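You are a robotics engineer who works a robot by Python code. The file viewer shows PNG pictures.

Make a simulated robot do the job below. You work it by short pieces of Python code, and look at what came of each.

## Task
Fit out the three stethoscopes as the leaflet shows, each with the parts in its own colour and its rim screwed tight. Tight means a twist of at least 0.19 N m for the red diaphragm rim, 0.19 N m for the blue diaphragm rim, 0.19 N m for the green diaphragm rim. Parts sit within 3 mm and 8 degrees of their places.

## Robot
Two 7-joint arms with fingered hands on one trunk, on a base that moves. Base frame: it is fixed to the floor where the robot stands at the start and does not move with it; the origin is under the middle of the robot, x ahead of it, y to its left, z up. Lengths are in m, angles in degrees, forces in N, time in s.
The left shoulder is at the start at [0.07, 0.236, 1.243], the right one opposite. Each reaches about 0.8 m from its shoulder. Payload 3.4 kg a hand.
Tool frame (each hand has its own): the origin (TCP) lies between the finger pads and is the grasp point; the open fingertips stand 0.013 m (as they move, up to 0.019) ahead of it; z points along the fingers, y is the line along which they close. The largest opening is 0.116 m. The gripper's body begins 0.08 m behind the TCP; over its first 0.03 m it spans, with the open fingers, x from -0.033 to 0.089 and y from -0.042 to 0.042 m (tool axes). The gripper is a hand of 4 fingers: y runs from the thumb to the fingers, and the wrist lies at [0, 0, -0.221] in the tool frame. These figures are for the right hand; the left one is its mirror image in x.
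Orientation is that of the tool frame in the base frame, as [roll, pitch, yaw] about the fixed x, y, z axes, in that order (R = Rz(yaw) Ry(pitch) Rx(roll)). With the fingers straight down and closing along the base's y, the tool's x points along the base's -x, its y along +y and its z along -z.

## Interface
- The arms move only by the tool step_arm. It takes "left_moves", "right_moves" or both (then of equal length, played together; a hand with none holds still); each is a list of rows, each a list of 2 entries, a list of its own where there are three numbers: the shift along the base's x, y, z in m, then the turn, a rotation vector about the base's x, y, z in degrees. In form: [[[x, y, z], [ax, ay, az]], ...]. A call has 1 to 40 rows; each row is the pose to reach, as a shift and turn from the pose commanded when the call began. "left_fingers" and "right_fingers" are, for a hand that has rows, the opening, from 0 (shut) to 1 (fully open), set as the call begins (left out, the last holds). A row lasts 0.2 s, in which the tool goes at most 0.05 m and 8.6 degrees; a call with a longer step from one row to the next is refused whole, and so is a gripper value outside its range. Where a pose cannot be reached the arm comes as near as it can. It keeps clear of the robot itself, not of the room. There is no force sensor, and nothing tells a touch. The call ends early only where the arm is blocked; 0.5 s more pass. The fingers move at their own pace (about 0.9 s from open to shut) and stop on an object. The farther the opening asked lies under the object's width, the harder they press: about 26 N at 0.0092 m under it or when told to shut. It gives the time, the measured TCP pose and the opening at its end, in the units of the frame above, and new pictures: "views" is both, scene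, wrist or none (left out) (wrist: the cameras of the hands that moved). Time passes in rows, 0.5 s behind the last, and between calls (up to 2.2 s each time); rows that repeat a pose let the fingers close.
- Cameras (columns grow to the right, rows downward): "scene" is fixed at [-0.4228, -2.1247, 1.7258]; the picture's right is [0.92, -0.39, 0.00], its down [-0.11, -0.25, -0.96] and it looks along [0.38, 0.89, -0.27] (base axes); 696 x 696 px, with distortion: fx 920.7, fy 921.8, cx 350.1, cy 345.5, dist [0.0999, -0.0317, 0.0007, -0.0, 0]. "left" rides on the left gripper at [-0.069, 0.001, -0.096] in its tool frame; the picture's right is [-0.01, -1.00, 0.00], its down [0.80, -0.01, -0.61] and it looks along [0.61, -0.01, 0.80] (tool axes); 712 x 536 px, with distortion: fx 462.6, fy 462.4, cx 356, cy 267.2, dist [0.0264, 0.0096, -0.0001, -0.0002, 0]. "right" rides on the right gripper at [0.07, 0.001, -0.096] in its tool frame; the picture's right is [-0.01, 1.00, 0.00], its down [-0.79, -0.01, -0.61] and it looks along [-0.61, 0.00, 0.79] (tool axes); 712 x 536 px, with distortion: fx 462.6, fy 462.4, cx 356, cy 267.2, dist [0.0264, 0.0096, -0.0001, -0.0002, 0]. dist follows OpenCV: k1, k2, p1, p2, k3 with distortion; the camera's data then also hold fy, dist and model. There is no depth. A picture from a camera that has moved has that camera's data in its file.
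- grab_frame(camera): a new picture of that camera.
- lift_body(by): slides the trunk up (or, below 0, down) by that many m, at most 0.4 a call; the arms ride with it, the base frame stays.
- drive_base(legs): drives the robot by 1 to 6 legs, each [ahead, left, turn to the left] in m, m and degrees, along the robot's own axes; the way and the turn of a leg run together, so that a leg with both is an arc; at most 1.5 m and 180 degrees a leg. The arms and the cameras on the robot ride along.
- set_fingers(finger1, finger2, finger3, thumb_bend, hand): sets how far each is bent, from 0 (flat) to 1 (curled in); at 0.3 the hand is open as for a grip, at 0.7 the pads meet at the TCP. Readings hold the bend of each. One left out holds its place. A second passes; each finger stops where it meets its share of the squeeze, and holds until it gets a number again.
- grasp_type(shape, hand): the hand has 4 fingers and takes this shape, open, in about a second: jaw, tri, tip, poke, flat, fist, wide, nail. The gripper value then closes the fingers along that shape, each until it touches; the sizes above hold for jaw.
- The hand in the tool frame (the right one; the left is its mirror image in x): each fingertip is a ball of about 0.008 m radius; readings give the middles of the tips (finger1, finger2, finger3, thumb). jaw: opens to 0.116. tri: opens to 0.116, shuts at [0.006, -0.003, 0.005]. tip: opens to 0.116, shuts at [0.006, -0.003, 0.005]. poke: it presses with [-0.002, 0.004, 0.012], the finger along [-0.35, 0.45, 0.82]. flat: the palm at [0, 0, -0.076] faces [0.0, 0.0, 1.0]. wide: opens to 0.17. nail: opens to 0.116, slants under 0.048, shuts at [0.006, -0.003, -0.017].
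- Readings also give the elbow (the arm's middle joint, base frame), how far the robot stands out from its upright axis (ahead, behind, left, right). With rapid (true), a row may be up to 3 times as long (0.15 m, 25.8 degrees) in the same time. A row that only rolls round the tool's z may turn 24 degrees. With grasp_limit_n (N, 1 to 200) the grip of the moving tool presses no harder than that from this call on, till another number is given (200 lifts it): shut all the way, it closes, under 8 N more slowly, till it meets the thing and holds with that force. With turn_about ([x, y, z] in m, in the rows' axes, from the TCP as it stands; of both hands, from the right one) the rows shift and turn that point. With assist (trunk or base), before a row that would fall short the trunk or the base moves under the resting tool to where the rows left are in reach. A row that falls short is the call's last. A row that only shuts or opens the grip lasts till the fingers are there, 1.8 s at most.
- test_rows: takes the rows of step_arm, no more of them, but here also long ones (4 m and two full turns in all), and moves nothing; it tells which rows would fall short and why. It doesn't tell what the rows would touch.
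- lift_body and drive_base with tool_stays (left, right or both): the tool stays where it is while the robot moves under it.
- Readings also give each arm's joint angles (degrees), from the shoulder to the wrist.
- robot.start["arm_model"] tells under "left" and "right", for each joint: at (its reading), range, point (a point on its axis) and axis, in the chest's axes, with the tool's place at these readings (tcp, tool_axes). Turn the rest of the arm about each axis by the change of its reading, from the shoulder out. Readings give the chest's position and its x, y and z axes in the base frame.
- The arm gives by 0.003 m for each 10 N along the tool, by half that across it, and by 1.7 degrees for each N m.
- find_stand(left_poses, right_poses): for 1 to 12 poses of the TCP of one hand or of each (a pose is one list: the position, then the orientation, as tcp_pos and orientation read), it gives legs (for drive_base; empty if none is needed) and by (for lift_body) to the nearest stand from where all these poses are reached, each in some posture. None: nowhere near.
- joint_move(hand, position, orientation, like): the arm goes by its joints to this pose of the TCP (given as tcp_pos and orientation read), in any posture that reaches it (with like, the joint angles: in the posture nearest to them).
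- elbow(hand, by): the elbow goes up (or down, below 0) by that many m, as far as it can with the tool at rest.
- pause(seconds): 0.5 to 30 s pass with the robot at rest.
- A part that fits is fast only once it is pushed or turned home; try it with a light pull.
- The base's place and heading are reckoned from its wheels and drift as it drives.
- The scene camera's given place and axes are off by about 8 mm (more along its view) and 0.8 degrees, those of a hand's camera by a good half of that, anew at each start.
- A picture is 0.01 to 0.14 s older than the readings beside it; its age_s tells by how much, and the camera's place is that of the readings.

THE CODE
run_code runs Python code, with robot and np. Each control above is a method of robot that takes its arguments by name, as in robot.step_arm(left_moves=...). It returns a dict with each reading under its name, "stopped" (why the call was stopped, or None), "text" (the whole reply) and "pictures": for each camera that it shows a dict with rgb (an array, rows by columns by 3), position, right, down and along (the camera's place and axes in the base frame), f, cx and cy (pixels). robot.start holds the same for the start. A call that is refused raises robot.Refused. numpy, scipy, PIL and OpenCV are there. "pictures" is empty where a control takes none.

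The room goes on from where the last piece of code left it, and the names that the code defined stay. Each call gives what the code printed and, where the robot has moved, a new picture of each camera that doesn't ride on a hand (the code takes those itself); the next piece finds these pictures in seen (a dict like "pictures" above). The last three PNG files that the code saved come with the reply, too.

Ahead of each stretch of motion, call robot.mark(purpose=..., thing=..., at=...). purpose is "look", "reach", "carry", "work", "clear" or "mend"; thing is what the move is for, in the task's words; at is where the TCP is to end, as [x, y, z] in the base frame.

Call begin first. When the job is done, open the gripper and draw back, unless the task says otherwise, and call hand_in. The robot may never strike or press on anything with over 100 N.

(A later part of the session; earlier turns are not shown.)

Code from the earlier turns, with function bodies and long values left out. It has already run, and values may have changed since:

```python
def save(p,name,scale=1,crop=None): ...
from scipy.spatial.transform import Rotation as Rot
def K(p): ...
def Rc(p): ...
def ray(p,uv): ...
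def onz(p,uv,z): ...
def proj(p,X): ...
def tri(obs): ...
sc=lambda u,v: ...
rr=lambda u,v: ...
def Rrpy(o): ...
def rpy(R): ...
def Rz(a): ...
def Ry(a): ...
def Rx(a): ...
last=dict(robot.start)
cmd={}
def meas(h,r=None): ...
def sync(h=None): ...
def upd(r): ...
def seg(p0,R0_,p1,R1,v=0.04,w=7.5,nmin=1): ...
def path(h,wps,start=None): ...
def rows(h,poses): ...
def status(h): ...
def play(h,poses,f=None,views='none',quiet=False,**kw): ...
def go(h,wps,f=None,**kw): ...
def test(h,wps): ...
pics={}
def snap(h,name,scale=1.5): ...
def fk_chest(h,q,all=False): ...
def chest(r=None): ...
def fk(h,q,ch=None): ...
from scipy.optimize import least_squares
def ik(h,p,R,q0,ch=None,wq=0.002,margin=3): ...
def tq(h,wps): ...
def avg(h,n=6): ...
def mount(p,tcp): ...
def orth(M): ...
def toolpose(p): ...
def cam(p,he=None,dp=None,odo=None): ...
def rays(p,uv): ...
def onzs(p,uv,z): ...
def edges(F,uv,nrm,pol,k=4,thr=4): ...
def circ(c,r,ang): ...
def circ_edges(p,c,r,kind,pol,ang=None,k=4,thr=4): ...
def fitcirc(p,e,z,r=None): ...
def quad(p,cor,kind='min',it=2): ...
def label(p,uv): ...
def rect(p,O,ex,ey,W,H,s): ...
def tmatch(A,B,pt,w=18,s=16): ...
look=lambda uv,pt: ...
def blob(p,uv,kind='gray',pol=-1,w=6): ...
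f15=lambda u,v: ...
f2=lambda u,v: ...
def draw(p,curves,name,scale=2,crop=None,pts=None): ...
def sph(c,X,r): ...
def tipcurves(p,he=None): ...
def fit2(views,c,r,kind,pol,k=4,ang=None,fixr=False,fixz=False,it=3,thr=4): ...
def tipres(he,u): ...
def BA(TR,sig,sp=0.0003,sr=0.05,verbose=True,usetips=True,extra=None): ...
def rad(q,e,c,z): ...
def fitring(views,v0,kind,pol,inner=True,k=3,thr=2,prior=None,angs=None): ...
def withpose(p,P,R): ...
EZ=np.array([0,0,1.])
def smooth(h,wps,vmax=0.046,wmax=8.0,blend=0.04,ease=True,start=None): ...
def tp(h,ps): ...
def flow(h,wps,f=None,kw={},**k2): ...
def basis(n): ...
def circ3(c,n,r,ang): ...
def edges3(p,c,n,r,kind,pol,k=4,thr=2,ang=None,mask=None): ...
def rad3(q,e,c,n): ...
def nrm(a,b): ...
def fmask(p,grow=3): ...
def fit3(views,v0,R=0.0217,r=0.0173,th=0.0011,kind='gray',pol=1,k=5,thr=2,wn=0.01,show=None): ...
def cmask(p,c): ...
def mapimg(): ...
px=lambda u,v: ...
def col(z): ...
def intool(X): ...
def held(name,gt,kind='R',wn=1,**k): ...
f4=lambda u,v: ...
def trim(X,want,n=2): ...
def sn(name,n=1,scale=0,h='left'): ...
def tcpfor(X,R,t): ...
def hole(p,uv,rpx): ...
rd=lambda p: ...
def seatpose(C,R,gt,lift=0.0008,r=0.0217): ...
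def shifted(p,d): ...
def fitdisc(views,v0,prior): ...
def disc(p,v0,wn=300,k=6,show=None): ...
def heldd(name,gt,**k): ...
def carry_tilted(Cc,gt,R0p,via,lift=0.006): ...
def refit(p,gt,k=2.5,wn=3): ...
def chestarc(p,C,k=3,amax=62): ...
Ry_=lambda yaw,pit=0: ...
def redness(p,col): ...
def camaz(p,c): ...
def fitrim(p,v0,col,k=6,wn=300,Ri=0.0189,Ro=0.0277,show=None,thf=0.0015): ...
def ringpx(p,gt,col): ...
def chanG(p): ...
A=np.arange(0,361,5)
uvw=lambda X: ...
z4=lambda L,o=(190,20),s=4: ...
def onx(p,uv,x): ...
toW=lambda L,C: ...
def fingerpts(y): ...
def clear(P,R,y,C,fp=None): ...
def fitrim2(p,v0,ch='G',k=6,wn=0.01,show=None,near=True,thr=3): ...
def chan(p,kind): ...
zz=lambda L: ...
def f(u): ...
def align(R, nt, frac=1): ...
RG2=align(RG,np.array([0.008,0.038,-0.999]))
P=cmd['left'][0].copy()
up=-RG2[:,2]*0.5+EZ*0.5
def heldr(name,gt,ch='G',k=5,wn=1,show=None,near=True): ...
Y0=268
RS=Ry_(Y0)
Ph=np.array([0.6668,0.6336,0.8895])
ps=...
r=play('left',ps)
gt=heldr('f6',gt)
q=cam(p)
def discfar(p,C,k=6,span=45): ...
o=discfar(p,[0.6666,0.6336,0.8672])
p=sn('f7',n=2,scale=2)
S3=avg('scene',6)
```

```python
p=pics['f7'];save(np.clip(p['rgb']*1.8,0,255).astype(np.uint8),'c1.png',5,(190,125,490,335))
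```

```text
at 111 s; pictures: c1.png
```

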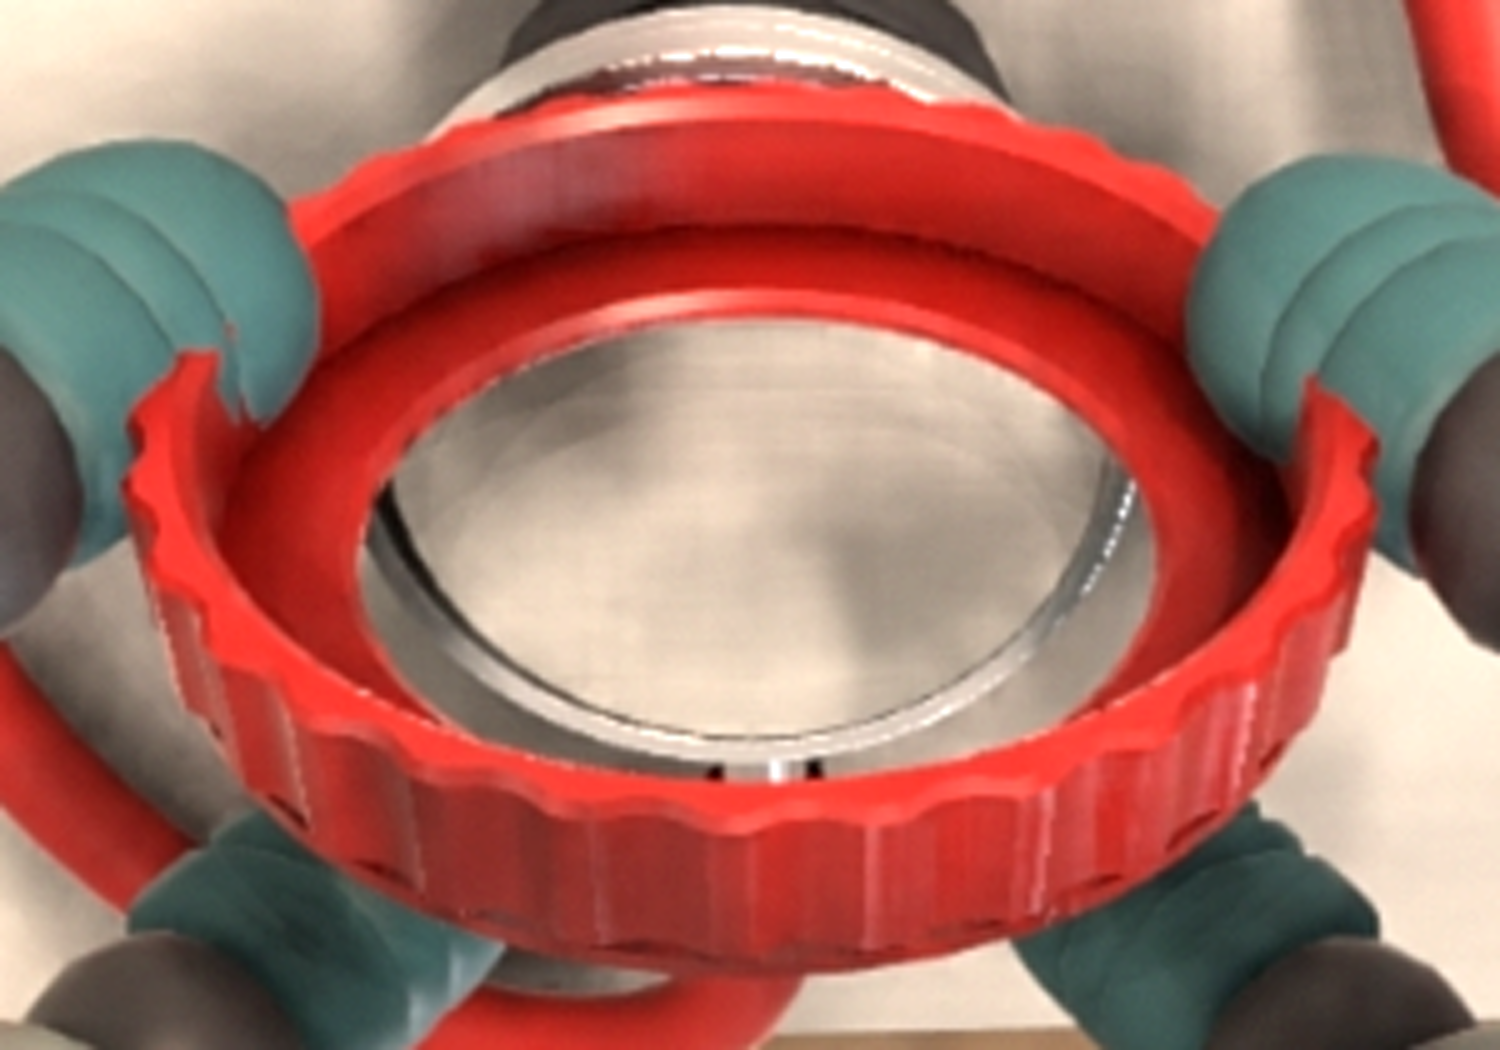

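```python
zz=lambda L:z4(L,(190,125),5)
sk=zz([(750,113),(560,135),(400,192),(330,235),(950,135),(1110,190),(1180,240),(175,480),(215,590),(340,690),(520,758),(750,783),(980,755),(1160,685),(1280,585),(1325,470)])
ht=zz([(750,317),(560,350),(430,420),(950,345),(1090,420)]);hu=zz([(357,570),(1160,560),(400,690),(1110,690),(750,290),(560,322),(950,318)])
cor=zz([(750,228),(560,255),(950,252),(400,325),(1110,325),(225,530)]);top=zz([(750,975),(560,958),(950,955),(400,900),(1130,890)])
qt=cam(withpose(p,np.zeros(3),np.eye(3)))
def nt(u): return Rot.from_rotvec([0,u[3],u[4]]).as_matrix()@np.array([1.,0,0])
def f(u):
    n=nt(u);c=u[:3];H,rs,tf=u[5:8]
    return np.r_[rad3(qt,sk,c-n*H,n)-rs,rad3(qt,ht,c,n)-0.019,rad3(qt,hu,c-n*tf,n)-0.019,rad3(qt,cor,c-n*tf,n)-rs,rad3(qt,top,c,n)-0.0275]*1000
ss=least_squares(f,[-0.012,0,-0.012,0,0,0.009,0.0247,0.0015],x_scale=[1e-3]*3+[.05,.05]+[1e-3]*3);u=ss.x;n=nt(u);print(u[:3]*1e3,n,u[5:]*1e3,np.std(ss.fun))
for t in p['tips']:
    d=t-u[:3];print(t,'depth below top',-d@n*1e3,'radial',np.linalg.norm(d-n*(d@n))*1e3)
for s_ in (0.25,0.5,0.75,1):
    t=np.array([-0.019,0.030+0.0073*s_,0.0043-0.0163*s_]);d=t-u[:3];print(s_,-d@n*1e3,np.linalg.norm(d-n*(d@n))*1e3)
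RIMT=(u[:3].copy(),n.copy())
P,R=cmd['left'];W=np.vstack([circ3(u[:3],n,0.028,A),circ3(u[:3]-n*u[5],n,0.028,A)])@R.T+P;print('lowest',W[W[:,2].argmin()])
```

```text
[-12.5757  -0.198   -6.4782] [0.9939 0.0008 0.1106] [ 8.2667 25.122   1.266 ] 0.34140670730734374
[-0.0195  0.0302  0.0046] depth below top 5.632408159514985 radial 32.60351471971892
[0.0187 0.0223 0.0042] depth below top -32.282646296753825 radial 23.583535848868816
[ 0.0193 -0.0214  0.0045] depth below top -32.87789824641248 radial 22.475486352296162
[-0.019  -0.0293  0.0039] depth below top 5.259558151568333 radial 31.11659738134833
0.25 5.618214584877045 32.865098619724954
0.5 6.067605547831234 34.0154677190244
0.75 6.516996510785423 35.68554296250186
1 6.966387473739612 37.806514047687216
lowest [0.668  0.618  0.8682]
at 111 s; pictures: none, as the robot has not moved
```

```python
o=discfar(p,[0.668,0.6333,0.8672],k=3,span=60);print(o[:3]);CD=o[0].copy()
P0=cmd['left'][0].copy();ev=RS[:,0]
lowt=np.array([-0.0239,0,0.0204])
P1=np.array([CD[0],CD[1],0])+ev*(0.0268+0.0239);P1[2]=P0[2]+0.003
robot.mark(purpose='mend',thing='red diaphragm rim',at=list(P1))
ps=[(P0+[0,0,0.004],RS),(P0+(P1-P0)*0.25+[0,0,0.006],RS),(P0+(P1-P0)*0.7+[0,0,0.005],RS),(P1,RS)]
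print(tp('left',ps),P1)
r=play('left',ps,grasp_limit_n=2.5);print(r['left_fingertips'])
p=sn('f8');save(np.clip(p['rgb']*1.5,0,255).astype(np.uint8),'c1.png',2)
```

```text
(array([0.6684, 0.6333, 0.8672]), np.float64(0.035558438371323386), 73)
every row is in reach [0.6638 0.6837 0.8925]
left t=112.6 pos [0.6608 0.684  0.8944] rpy [-179.6, 0.2, 95.3] err mm [-3.   0.3  1.9] deg [-0.24  0.38  0.1 ] w 0.0398 q [21.7, 69.2, 5.1, 25.4, -123.1, 84.1, 146.4] elb [0.4405, 0.4784, 1.1637] stopped None
[[-0.0195, 0.0302, 0.0046], [0.0184, 0.0234, 0.0041], [0.0196, -0.0242, 0.0036], [-0.0193, -0.0294, 0.005]]
at 113 s; pictures: scene, c1.png
```

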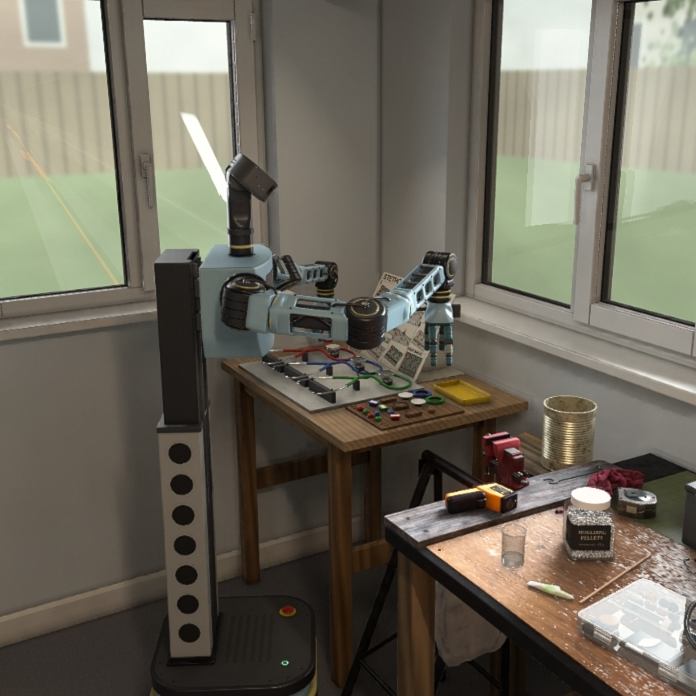

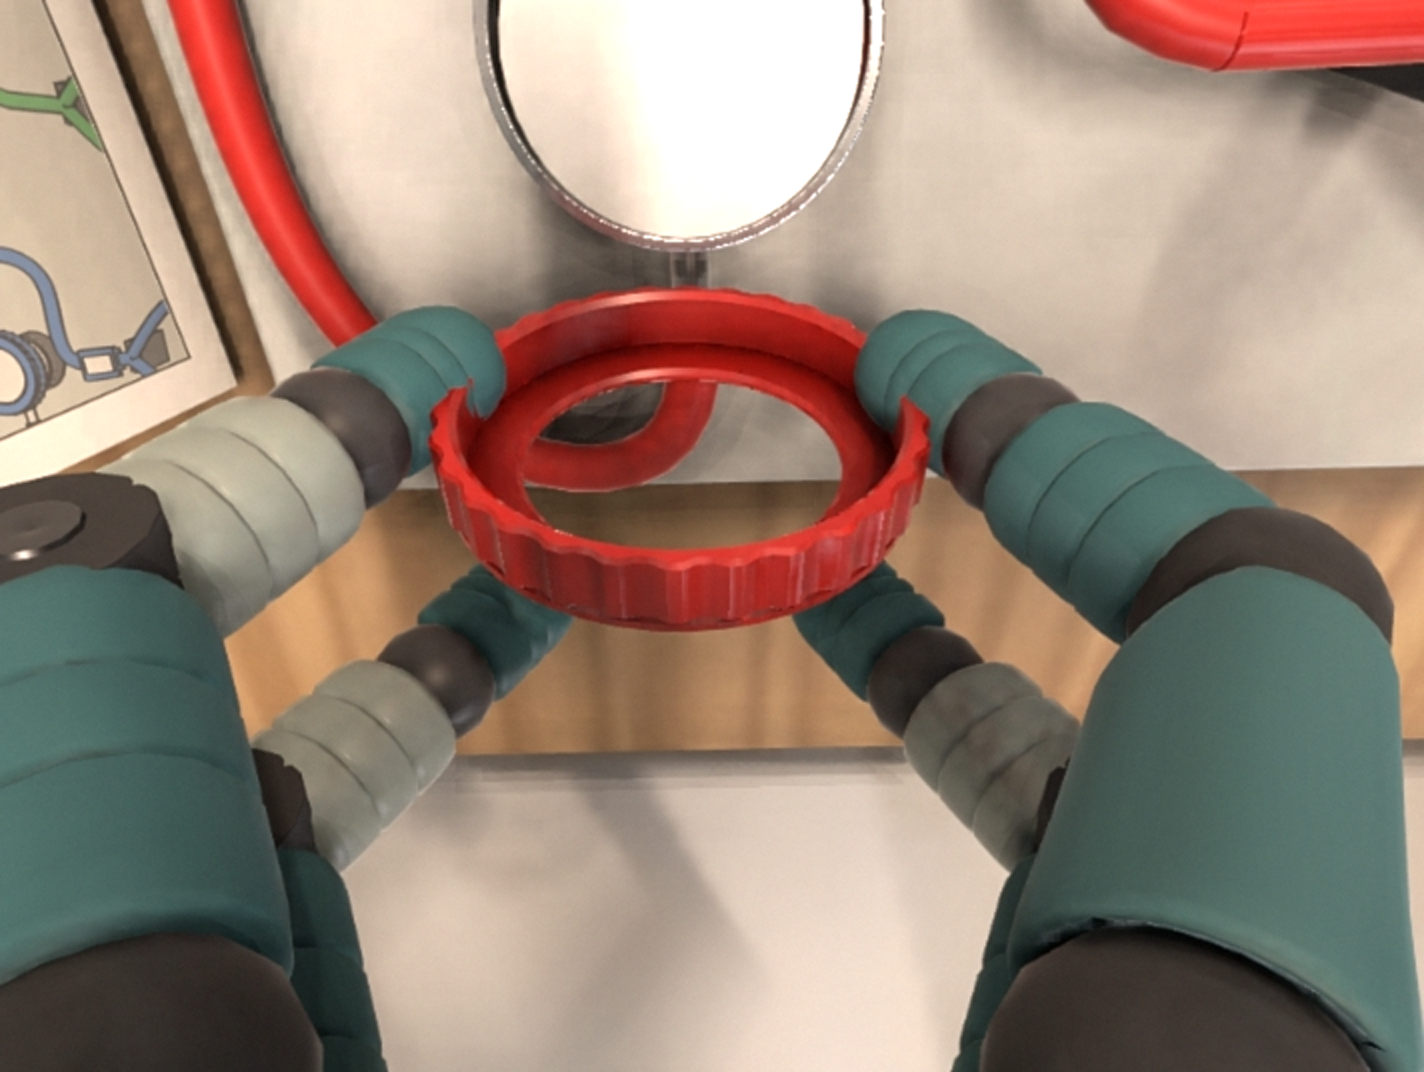

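```python
import inspect
p=sn('g0')
print(cmd['left'])
```

```text
(array([0.6638, 0.6837, 0.8925]), array([[-0.0906,  0.9959,  0.    ],
       [ 0.9959,  0.0906,  0.    ],
       [ 0.    ,  0.    , -1.    ]]))
at 113 s; pictures: none, as the robot has not moved
```

```python
save(p,'g0.png',1.5)
s=avg('scene',3); save(s,'s0.png',1.4)
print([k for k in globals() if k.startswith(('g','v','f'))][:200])
print(list(pics.keys())[-15:])
```

```text
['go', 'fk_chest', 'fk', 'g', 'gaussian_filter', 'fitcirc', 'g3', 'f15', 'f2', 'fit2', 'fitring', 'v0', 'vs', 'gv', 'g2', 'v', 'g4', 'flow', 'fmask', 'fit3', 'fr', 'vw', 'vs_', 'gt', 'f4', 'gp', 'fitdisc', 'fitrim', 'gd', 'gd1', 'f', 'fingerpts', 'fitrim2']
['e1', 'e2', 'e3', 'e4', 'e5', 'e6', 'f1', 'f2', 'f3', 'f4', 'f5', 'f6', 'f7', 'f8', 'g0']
at 113 s; pictures: g0.png, s0.png
```

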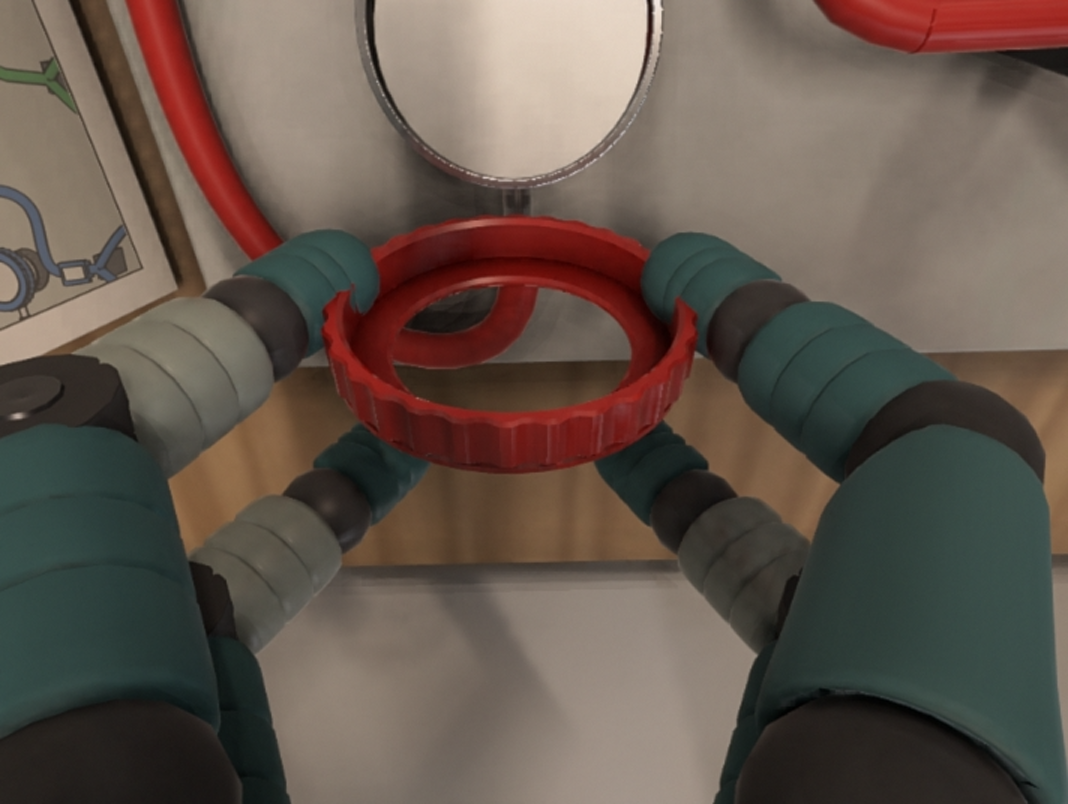

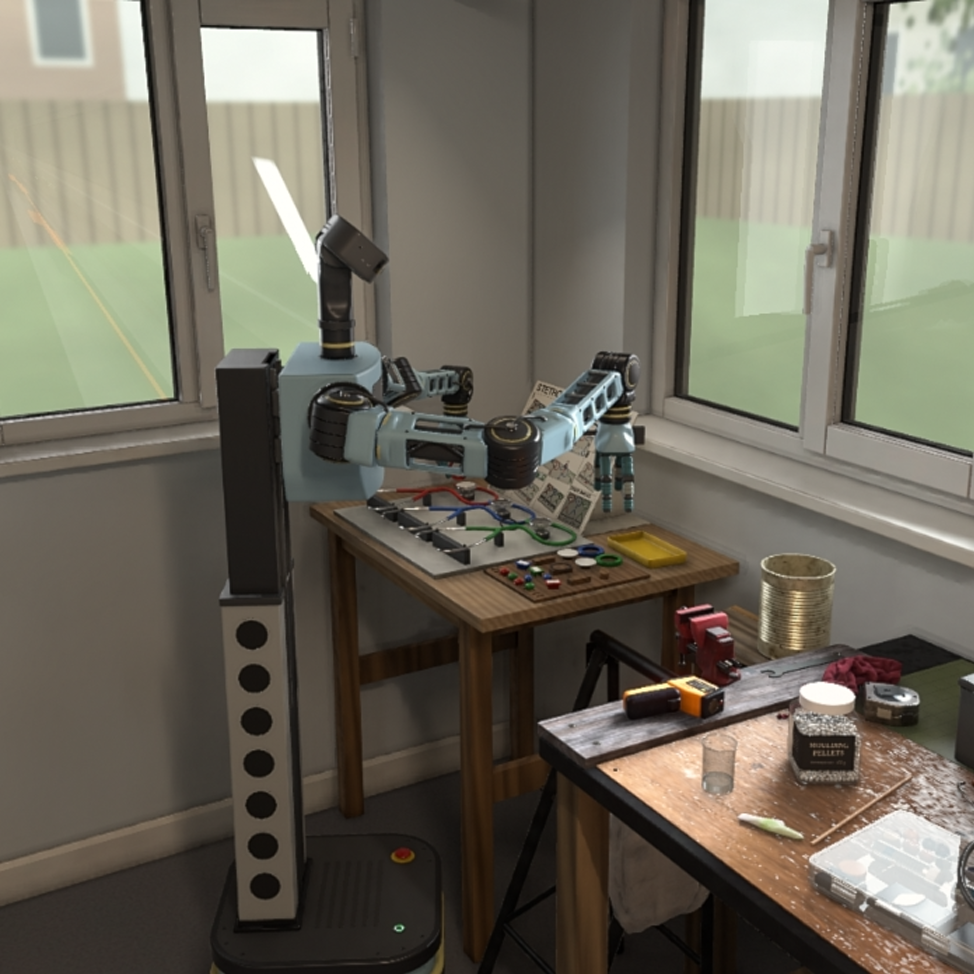

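```python
def rimcurves(p,c,n,H=0.009):
    q=cam(p)
    return [proj(q,circ3(c,n,0.019,A)),proj(q,circ3(c-n*H,n,0.0279,A)),proj(q,circ3(c-n*H,n,0.0251,A)),proj(q,circ3(c,n,0.0275,A))]
def showrim(p,ct,nt,name,crop=(180,60,520,340),scale=3,C=None):
    P,R=toolpose(p) if False else p['cmd']
    cs=rimcurves(p,P+R@ct,R@nt)
    if C is not None: cs.append(proj(cam(p),circ3(np.r_[C[:2],0.8685],EZ,0.0241,A)))
    draw(p,cs+tipcurves(p),name,scale,crop)
ct=np.array([-0.0126,0,-0.0065]);nt=np.array([0.994,0,0.11])
showrim(p,ct,nt,'g0o.png',C=CD)
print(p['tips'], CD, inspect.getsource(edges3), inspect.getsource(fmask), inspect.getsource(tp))
```

```text
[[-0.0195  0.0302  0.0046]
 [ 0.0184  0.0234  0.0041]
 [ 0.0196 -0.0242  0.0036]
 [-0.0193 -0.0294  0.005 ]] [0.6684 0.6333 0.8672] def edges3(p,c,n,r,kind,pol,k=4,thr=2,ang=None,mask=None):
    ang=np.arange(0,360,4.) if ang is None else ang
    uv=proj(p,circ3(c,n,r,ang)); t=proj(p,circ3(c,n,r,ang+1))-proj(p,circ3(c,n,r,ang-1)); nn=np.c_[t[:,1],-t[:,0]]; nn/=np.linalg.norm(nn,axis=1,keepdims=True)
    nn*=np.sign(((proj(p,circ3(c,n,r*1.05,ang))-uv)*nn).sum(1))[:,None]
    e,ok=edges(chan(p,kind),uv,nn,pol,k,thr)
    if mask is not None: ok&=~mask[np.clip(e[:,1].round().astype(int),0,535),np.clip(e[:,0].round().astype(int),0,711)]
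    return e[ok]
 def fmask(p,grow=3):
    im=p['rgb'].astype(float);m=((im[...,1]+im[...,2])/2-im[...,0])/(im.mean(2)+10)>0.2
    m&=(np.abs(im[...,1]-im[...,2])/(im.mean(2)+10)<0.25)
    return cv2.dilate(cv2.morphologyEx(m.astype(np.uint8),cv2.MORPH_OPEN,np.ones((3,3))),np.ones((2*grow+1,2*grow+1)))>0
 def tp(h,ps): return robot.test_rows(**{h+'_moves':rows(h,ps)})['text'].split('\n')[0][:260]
at 113 s; pictures: g0o.png
```

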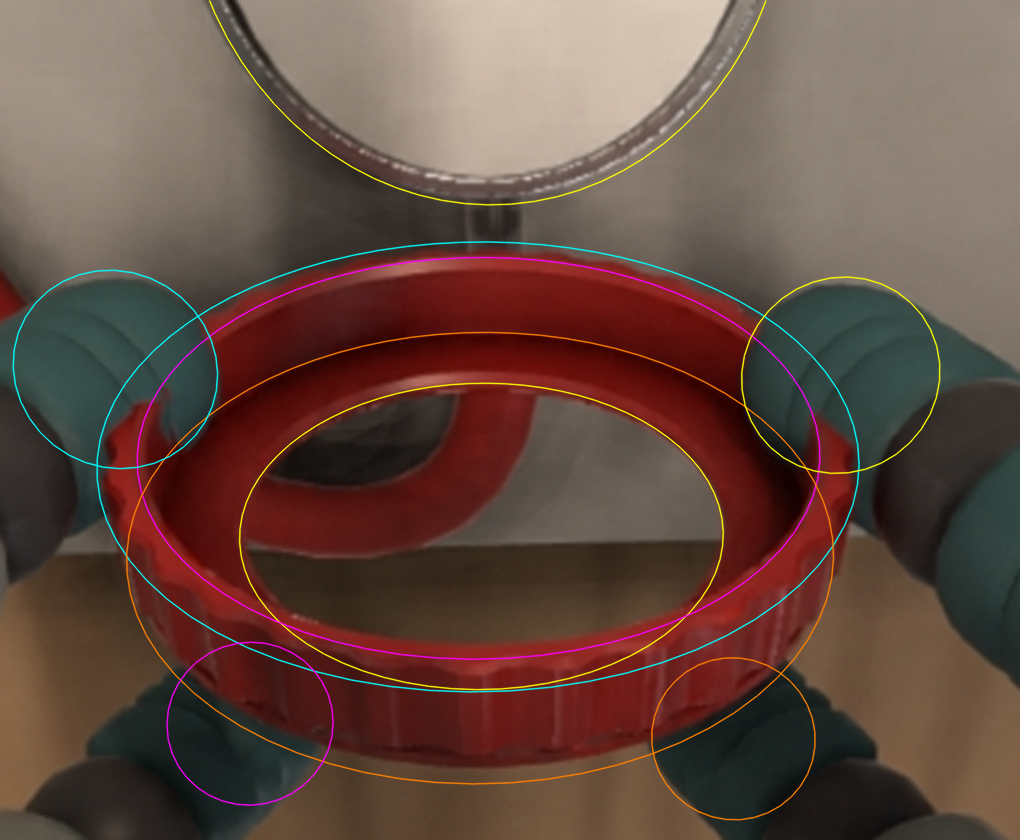

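```python
def fitrimpts(p,ct,nt,S,H0=0.009,wH=3):
    # S: list of (pixels, depth flag(0 top,1 bottom or mm), radius)
    P,R=p['cmd'];q=cam(p)
    def un(u):
        n=np.array([np.cos(u[3])*np.cos(u[4]),np.sin(u[4]),np.sin(u[3])*np.cos(u[4])]);return u[:3],n
    def f(u):
        c,n=un(u);o=[]
        for px,d,r in S:
            cc=P+R@(c-n*(u[5] if d==1 else d));cv=proj(q,circ3(cc,R@n,r,np.arange(0,360.1,.5)))
            a=cv[:-1];b=cv[1:]-a
            for x in px:
                t=np.clip(((x-a)*b).sum(1)/(b*b).sum(1),0,1);d_=x-a-t[:,None]*b;i=np.argmin((d_**2).sum(1));o.append(np.cross(b[i],d_[i])/np.linalg.norm(b[i]))
        return np.r_[o,(u[5]-H0)*1000*wH]
    s=least_squares(f,np.r_[ct,np.arctan2(nt[2],nt[0]),np.arcsin(nt[1]),H0],x_scale=[1e-3]*3+[.03,.03,1e-3])
    c,n=un(s.x);print('c',np.round(c*1e3,1),'n',np.round(n,3),'H',round(s.x[5]*1e3,1),'rms',np.round(np.sqrt(np.mean(s.fun**2)),2));return c,n,s.x[5]
Z=lambda L:z4(L,(180,60),3)
S=[(Z([(480,645),(350,632),(600,632),(250,590),(700,592),(180,530),(780,535)]),1,0.0251),
   (Z([(480,248),(350,263),(600,262),(270,290),(700,295)]),1,0.0279),
   (Z([(480,389),(350,412),(600,413),(700,500)]),0.0,0.019),
   (Z([(480,767),(380,758),(580,757),(250,718),(700,718),(160,630),(790,635)]),0.0005,0.0278)]
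c_,n_,H_=fitrimpts(p,ct,nt,S,wH=.5)
showrim(p,c_,n_,'g0o.png',C=CD)
P,R=cmd['left'];a_=np.array([0,0,1.])-n_*n_[2];a_/=np.linalg.norm(a_)
Et=c_-n_*H_+a_*0.0251;print('inner lowest edge tool',Et*1e3,'world',P+R@Et)
print(chestarc.__name__, (P+R@Et-CD)@R*1e3)
```

```text
c [-9.7  0.3 -2.1] n [0.994 0.014 0.108] H 9.5 rms 0.66
inner lowest edge tool [-21.7846   0.1323  21.8433] world [0.666  0.6621 0.8707]
chestarc [28.9154  0.1323 -3.4567]
at 113 s; pictures: g0o.png
```

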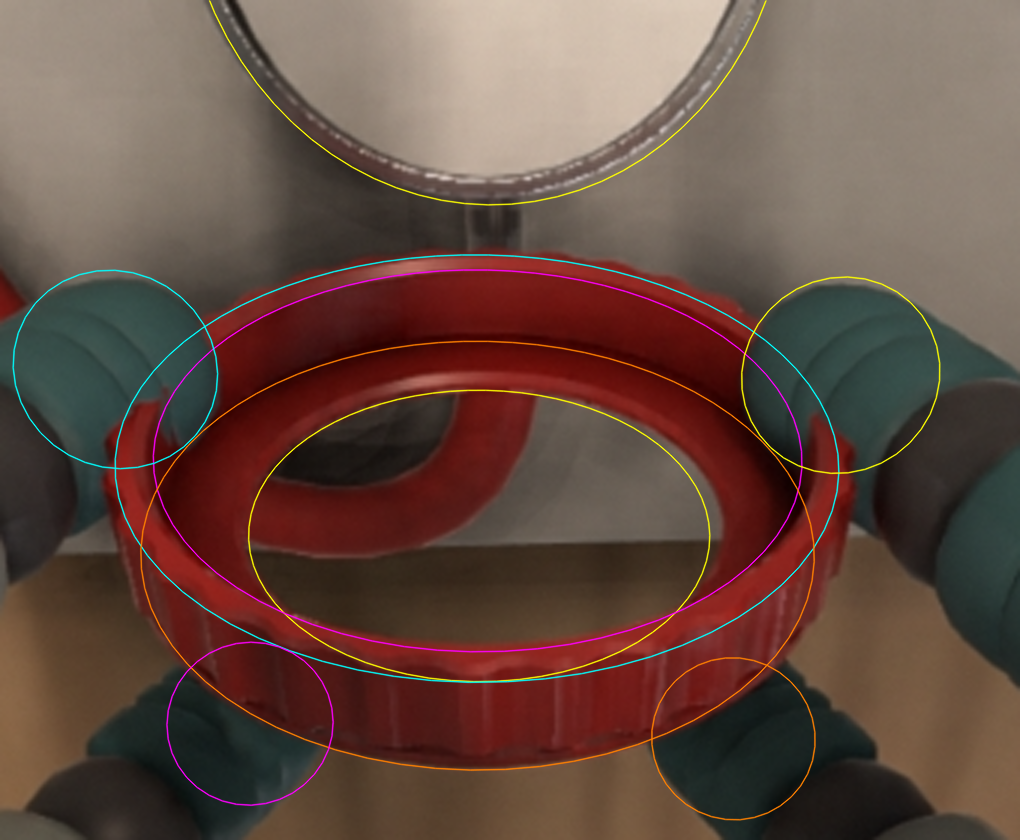

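```python
S=[(Z([(480,645),(350,632),(600,632),(250,590),(700,592),(160,500),(808,490),(812,450)]),1,0.0251),
   (Z([(480,248),(350,263),(600,262),(270,290),(700,292),(106,450),(854,460)]),1,0.0282),
   (Z([(480,389),(350,412),(600,413),(722,530),(243,540)]),0.0007,0.019),
   (Z([(480,767),(380,758),(580,757),(250,718),(700,718),(160,640),(800,635),(840,570)]),0.0008,0.028)]
c_,n_,H_=fitrimpts(p,ct,nt,S,wH=.5)
showrim(p,c_,n_,'g0o.png',C=CD)
P,R=cmd['left'];a_=np.array([0,0,1.])-n_*n_[2];a_/=np.linalg.norm(a_)
Et=c_-n_*H_+a_*0.0251;print('inner lowest edge tool',Et*1e3,'world',P+R@Et)
print((P+R@Et-CD)@R*1e3)
```

```text
c [-10.9  -0.1  -4.2] n [0.997 0.002 0.081] H 9.3 rms 0.96
inner lowest edge tool [-22.2153  -0.1126  20.0523] world [0.6658 0.6616 0.8724]
[28.4847 -0.1126 -5.2477]
at 113 s; pictures: g0o.png
```

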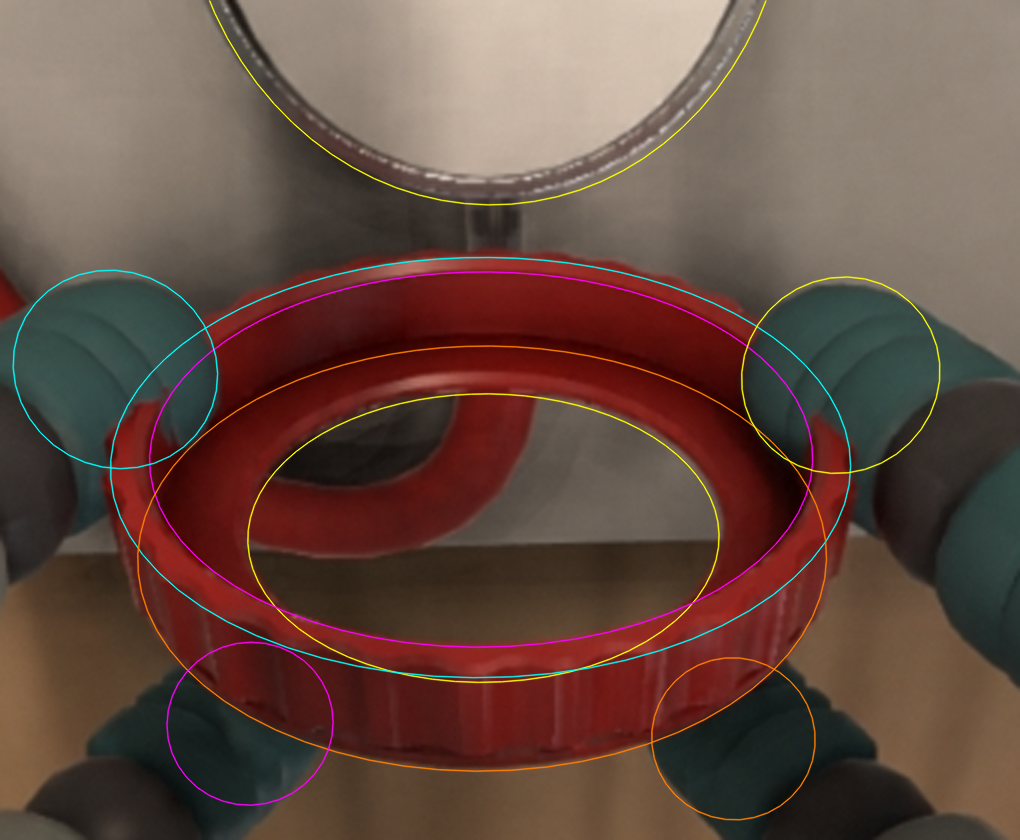

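```python
c_=np.array([-0.0122,0,-0.0062]);n_=np.array([0.998,0,0.06]);n_/=np.linalg.norm(n_)
showrim(p,c_,n_,'g0o.png',C=CD)
a_=np.array([0,0,1.])-n_*n_[2];a_/=np.linalg.norm(a_)
Et=c_-n_*0.009+a_*0.0251;print('inner lowest edge tool',Et*1e3,'world',P+R@Et,(P+R@Et-CD)@R*1e3)
XS=RS[:,0].copy()
def tiltS(th): return RS@Ry(th)
print(tiltS(30)[:,2], XS)
pin=np.array([-0.0194,0,0.0048])
d=pin-Et; dl=-(d@a_); dn=d@n_; print('pinch along',dl,'normal',dn)
def lidpose(phi,th,h=0.004,g=0.0):
    # phi: rim tilt from horizontal
    E=np.r_[CD[:2],0.8685-h]+XS*(0.0241+g)
    ph=np.radians(phi);u=-XS*np.cos(ph)+EZ*np.sin(ph);n=XS*np.sin(ph)+EZ*np.cos(ph)
    X=E+u*dl+n*dn;Rr=tiltS(th);return X-Rr@pin,Rr
for phi,th in[(93,0),(75,10),(60,20),(45,30),(30,30),(10,30)]:
    ps=lidpose(phi,th);print(phi,th,np.round(ps[0],4),tp('left',[ps]),np.round(clear(ps[0],ps[1],0.030,np.r_[CD[:2],0.866]),1).tolist())
```

```text
inner lowest edge tool [-22.6901   0.      18.3147] world [0.6659 0.6611 0.8742] [28.0099 -0.     -6.9853]
[-0.0453  0.4979 -0.866 ] [-0.0906  0.9959  0.    ]
pinch along 0.01368774014880204 normal 0.0024731075473288853
93 0 [0.6642 0.6797 0.8828] every row is in reach [[23.8, 38.3, 10.6], [25.0, 38.3, 10.6], [27.2, 38.3, 40.7], [23.4, 38.3, 40.7]]
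75 10 [0.6647 0.6743 0.8865] every row is in reach [[24.2, 38.7, 8.4], [25.4, 38.7, 8.4], [30.5, 45.3, 38.2], [31.2, 45.3, 38.2]]
60 20 [0.6652 0.6691 0.8887] every row is in reach [[23.8, 38.0, 6.3], [25.3, 38.0, 6.3], [33.7, 51.0, 36.3], [36.0, 51.0, 36.3]]
45 30 [0.6657 0.6637 0.8898] every row is in reach [[19.6, 36.5, 4.0], [24.9, 36.5, 4.0], [36.4, 55.5, 34.2], [38.6, 55.5, 34.2]]
30 30 [0.6659 0.661  0.8873] every row is in reach [[16.7, 34.0, 1.7], [24.3, 34.0, 1.7], [34.2, 53.0, 30.9], [36.4, 53.0, 30.9]]
10 30 [0.6661 0.6586 0.8832] every row is in reach [[12.9, 29.8, -0.1], [23.3, 29.8, -0.1], [30.8, 48.8, 26.9], [33.1, 48.8, 26.9]]
at 113 s; pictures: scene, g0o.png
```

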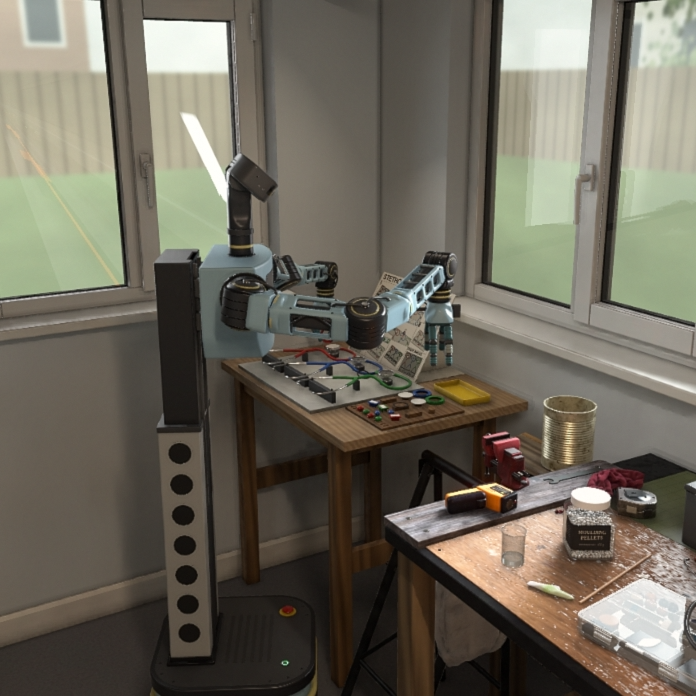

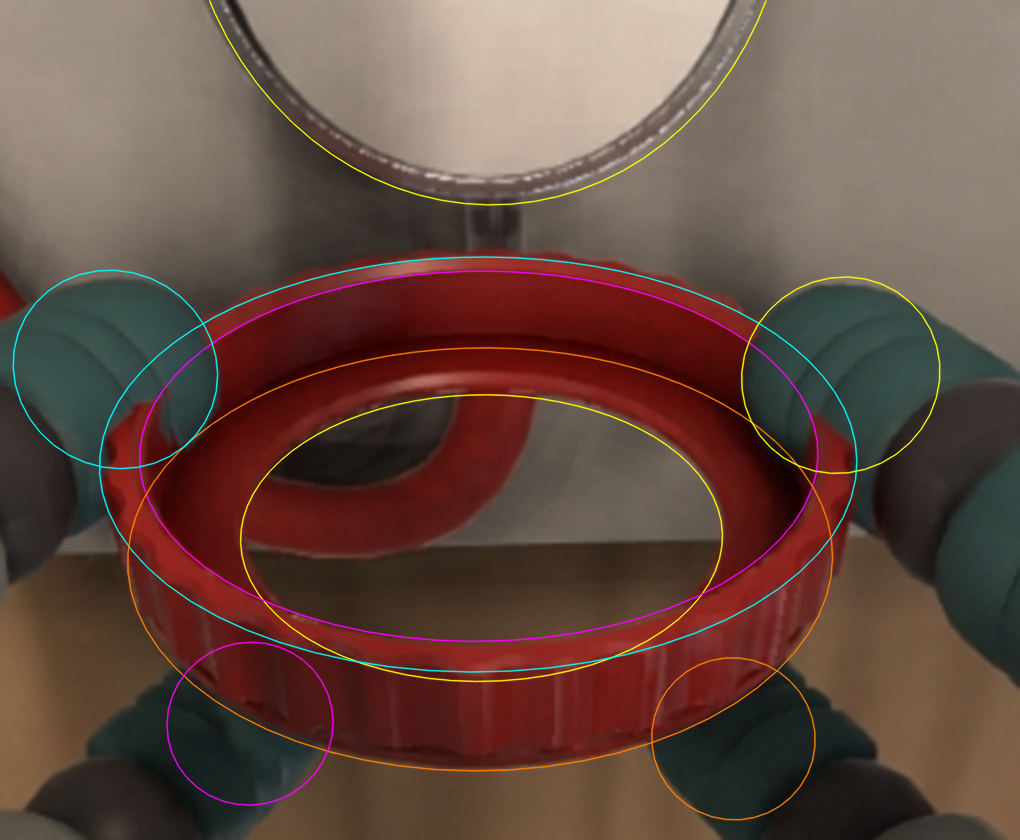

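```python
robot.mark(purpose='mend',thing='red diaphragm rim',at=lidpose(20,0)[0].round(4).tolist())
P,R=cmd['left']
ps=[(P+[0,0,-0.005],R),lidpose(93,0,g=0.002),lidpose(85,0),lidpose(72,0),lidpose(60,0),lidpose(60,0)]
r=play('left',ps)
p=sn('g1',scale=1.5);print(p['tips'])
```

```text
left t=114.1 pos [0.6623 0.6724 0.8835] rpy [-179.6, 0.0, 95.3] err mm [-2.6  0.5  1.1] deg [-0.04  0.4   0.1 ] w 0.04 q [12.3, 68.4, 9.2, 32.5, -119.8, 83.7, 150.8] elb [0.4278, 0.4838, 1.153] stopped None
[[-0.0195  0.0302  0.0046]
 [ 0.0184  0.0234  0.0041]
 [ 0.0196 -0.0242  0.0036]
 [-0.0193 -0.0294  0.005 ]]
at 114 s; pictures: scene, g1.png
```

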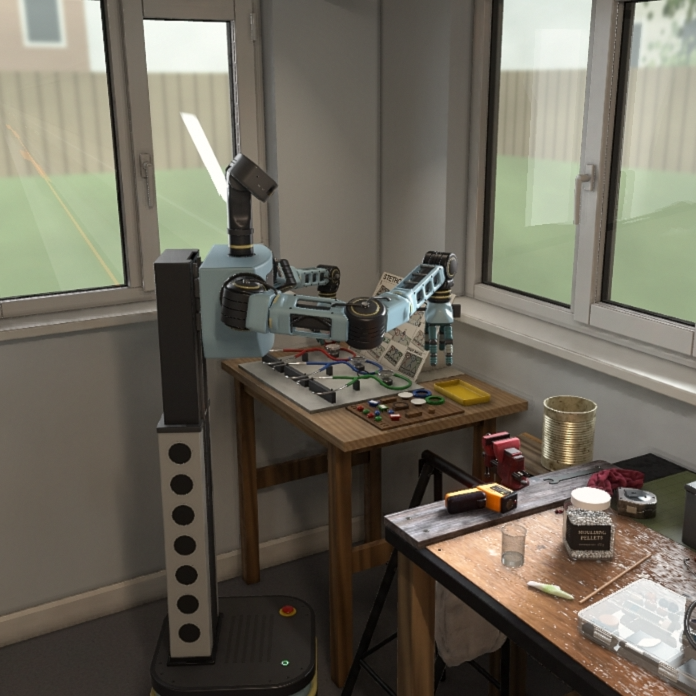

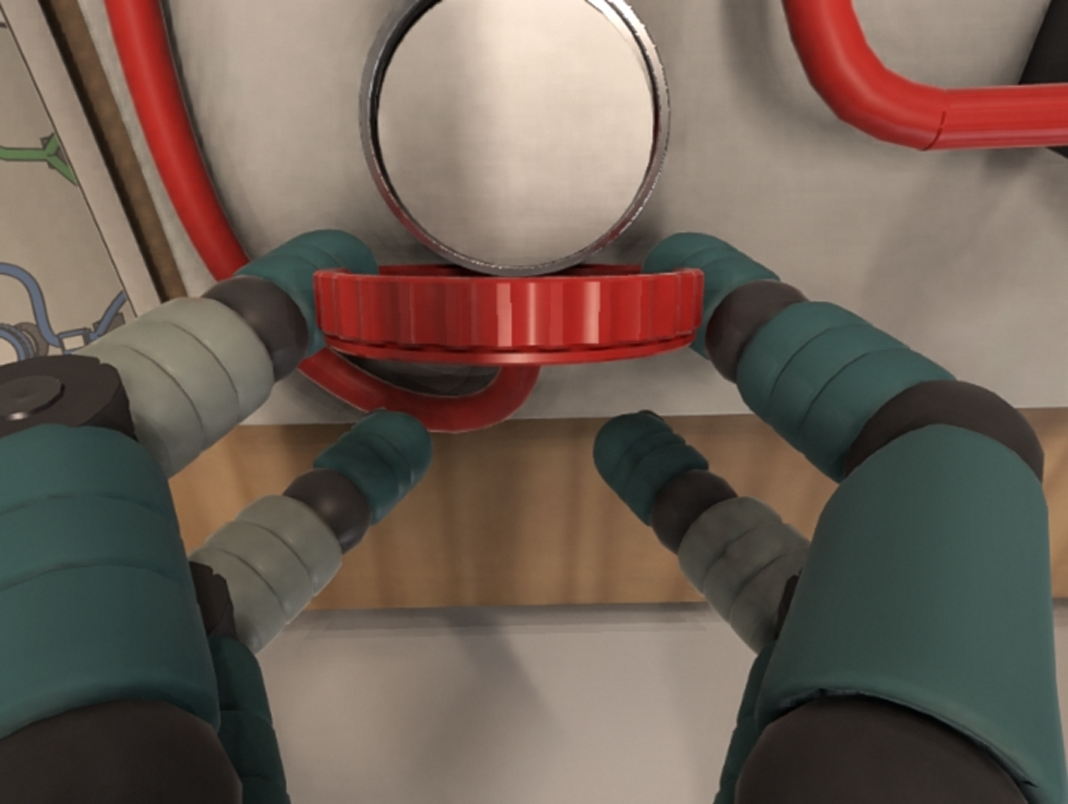

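```python
q=cam(p);P,R=cmd['left']
# lip outer circle fit, all round
c=np.r_[CD[:2],0.8685]
for it in range(3):
    e1=circ_edges(q,np.r_[c[:2],0.8672],0.0216,'gray',-1,np.arange(0,360,3.),4,8)
    s=least_squares(lambda u:(rad(q,e1,u[:2],u[2])-0.0216)*1000,np.r_[c[:2],0.8672],loss='cauchy',f_scale=.15,x_scale=1e-3);c[:2]=s.x[:2]
print(s.x,len(e1),np.median(np.abs(s.fun)),intool(s.x)*1e3, (s.x-CD)@R*1e3)
draw(p,[proj(q,circ3(s.x,EZ,0.0216,A)),proj(q,circ3(s.x+[0,0,.0013],EZ,0.0241,A))]+tipcurves(p),'g1o.png',3,(180,0,520,280))
print(proj(q,[P+R@np.array([-0.024,y,-0.006]) for y in(-0.0282,0,0.0282)]))
```

```text
[0.6679 0.6332 0.8689] 87 0.0482359264508056 [-38.8426  -0.5633  13.4575] [-0.0447 -0.5633 -1.733 ]
[[465.7586 188.4586]
 [339.8586 187.6372]
 [213.1659 186.4765]]
at 114 s; pictures: g1o.png
```

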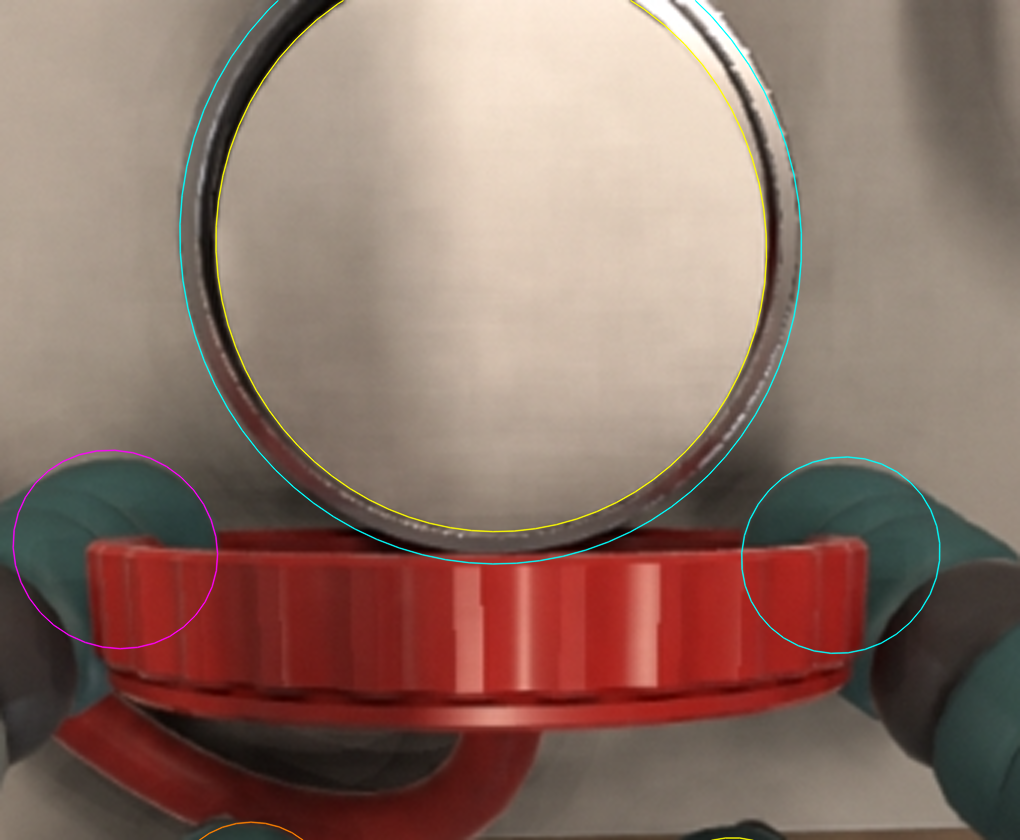

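```python
CD0=CD.copy();CD=np.array([0.6679,0.6332,0.8672])
ps=[lidpose(48,0),lidpose(36,0),lidpose(25,0),lidpose(25,0)]
r=play('left',ps)
p=sn('g2',scale=1.5);print(p['tips'])
```

```text
left t=115.0 pos [0.6614 0.666  0.8785] rpy [-179.6, 0.0, 95.3] err mm [-3.6  0.8  1.2] deg [-0.04  0.4   0.1 ] w 0.0379 q [8.1, 67.9, 11.4, 35.7, -118.6, 83.5, 152.8] elb [0.4218, 0.4854, 1.1519] stopped None
[[-0.0189  0.0258  0.0053]
 [ 0.0185  0.0261  0.006 ]
 [ 0.0191 -0.0269  0.0046]
 [-0.0188 -0.027   0.0038]]
at 115 s; pictures: scene, g2.png
```

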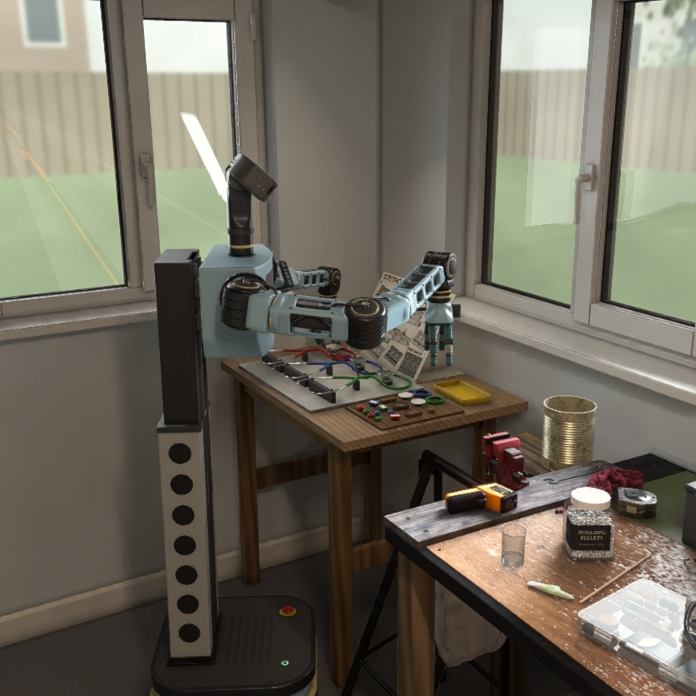

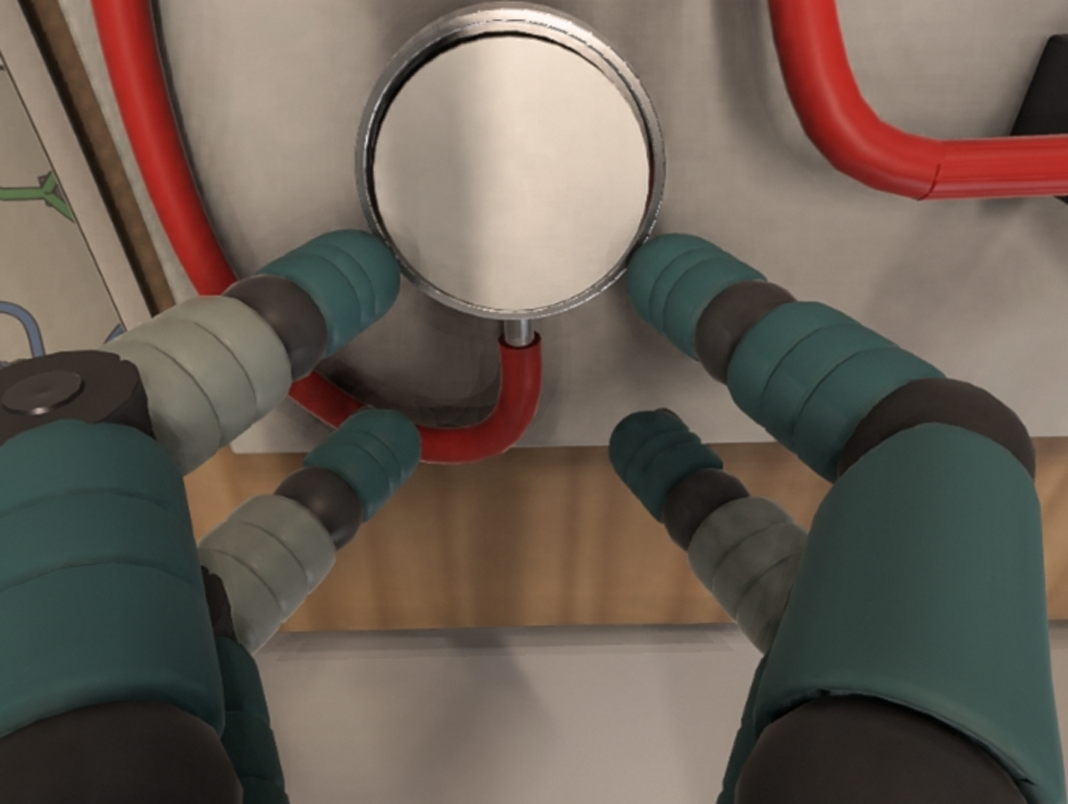

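```python
s1=avg('scene',6); 
save(s1,'s1.png',5,(230,320,450,440))
d=np.abs(s1['rgb'].astype(float)-s['rgb'].astype(float)) if isinstance(s,dict) else None
rr=avg('right',2);save(rr,'r1.png',1.5)
```

```text
Traceback (most recent call last):
  File "code108", line 3, in <module>
    d=np.abs(s1['rgb'].astype(float)-s['rgb'].astype(float)) if isinstance(s,dict) else None
                                     ~^^^^^^^
KeyError: 'rgb'
at 115 s; pictures: s1.png
```

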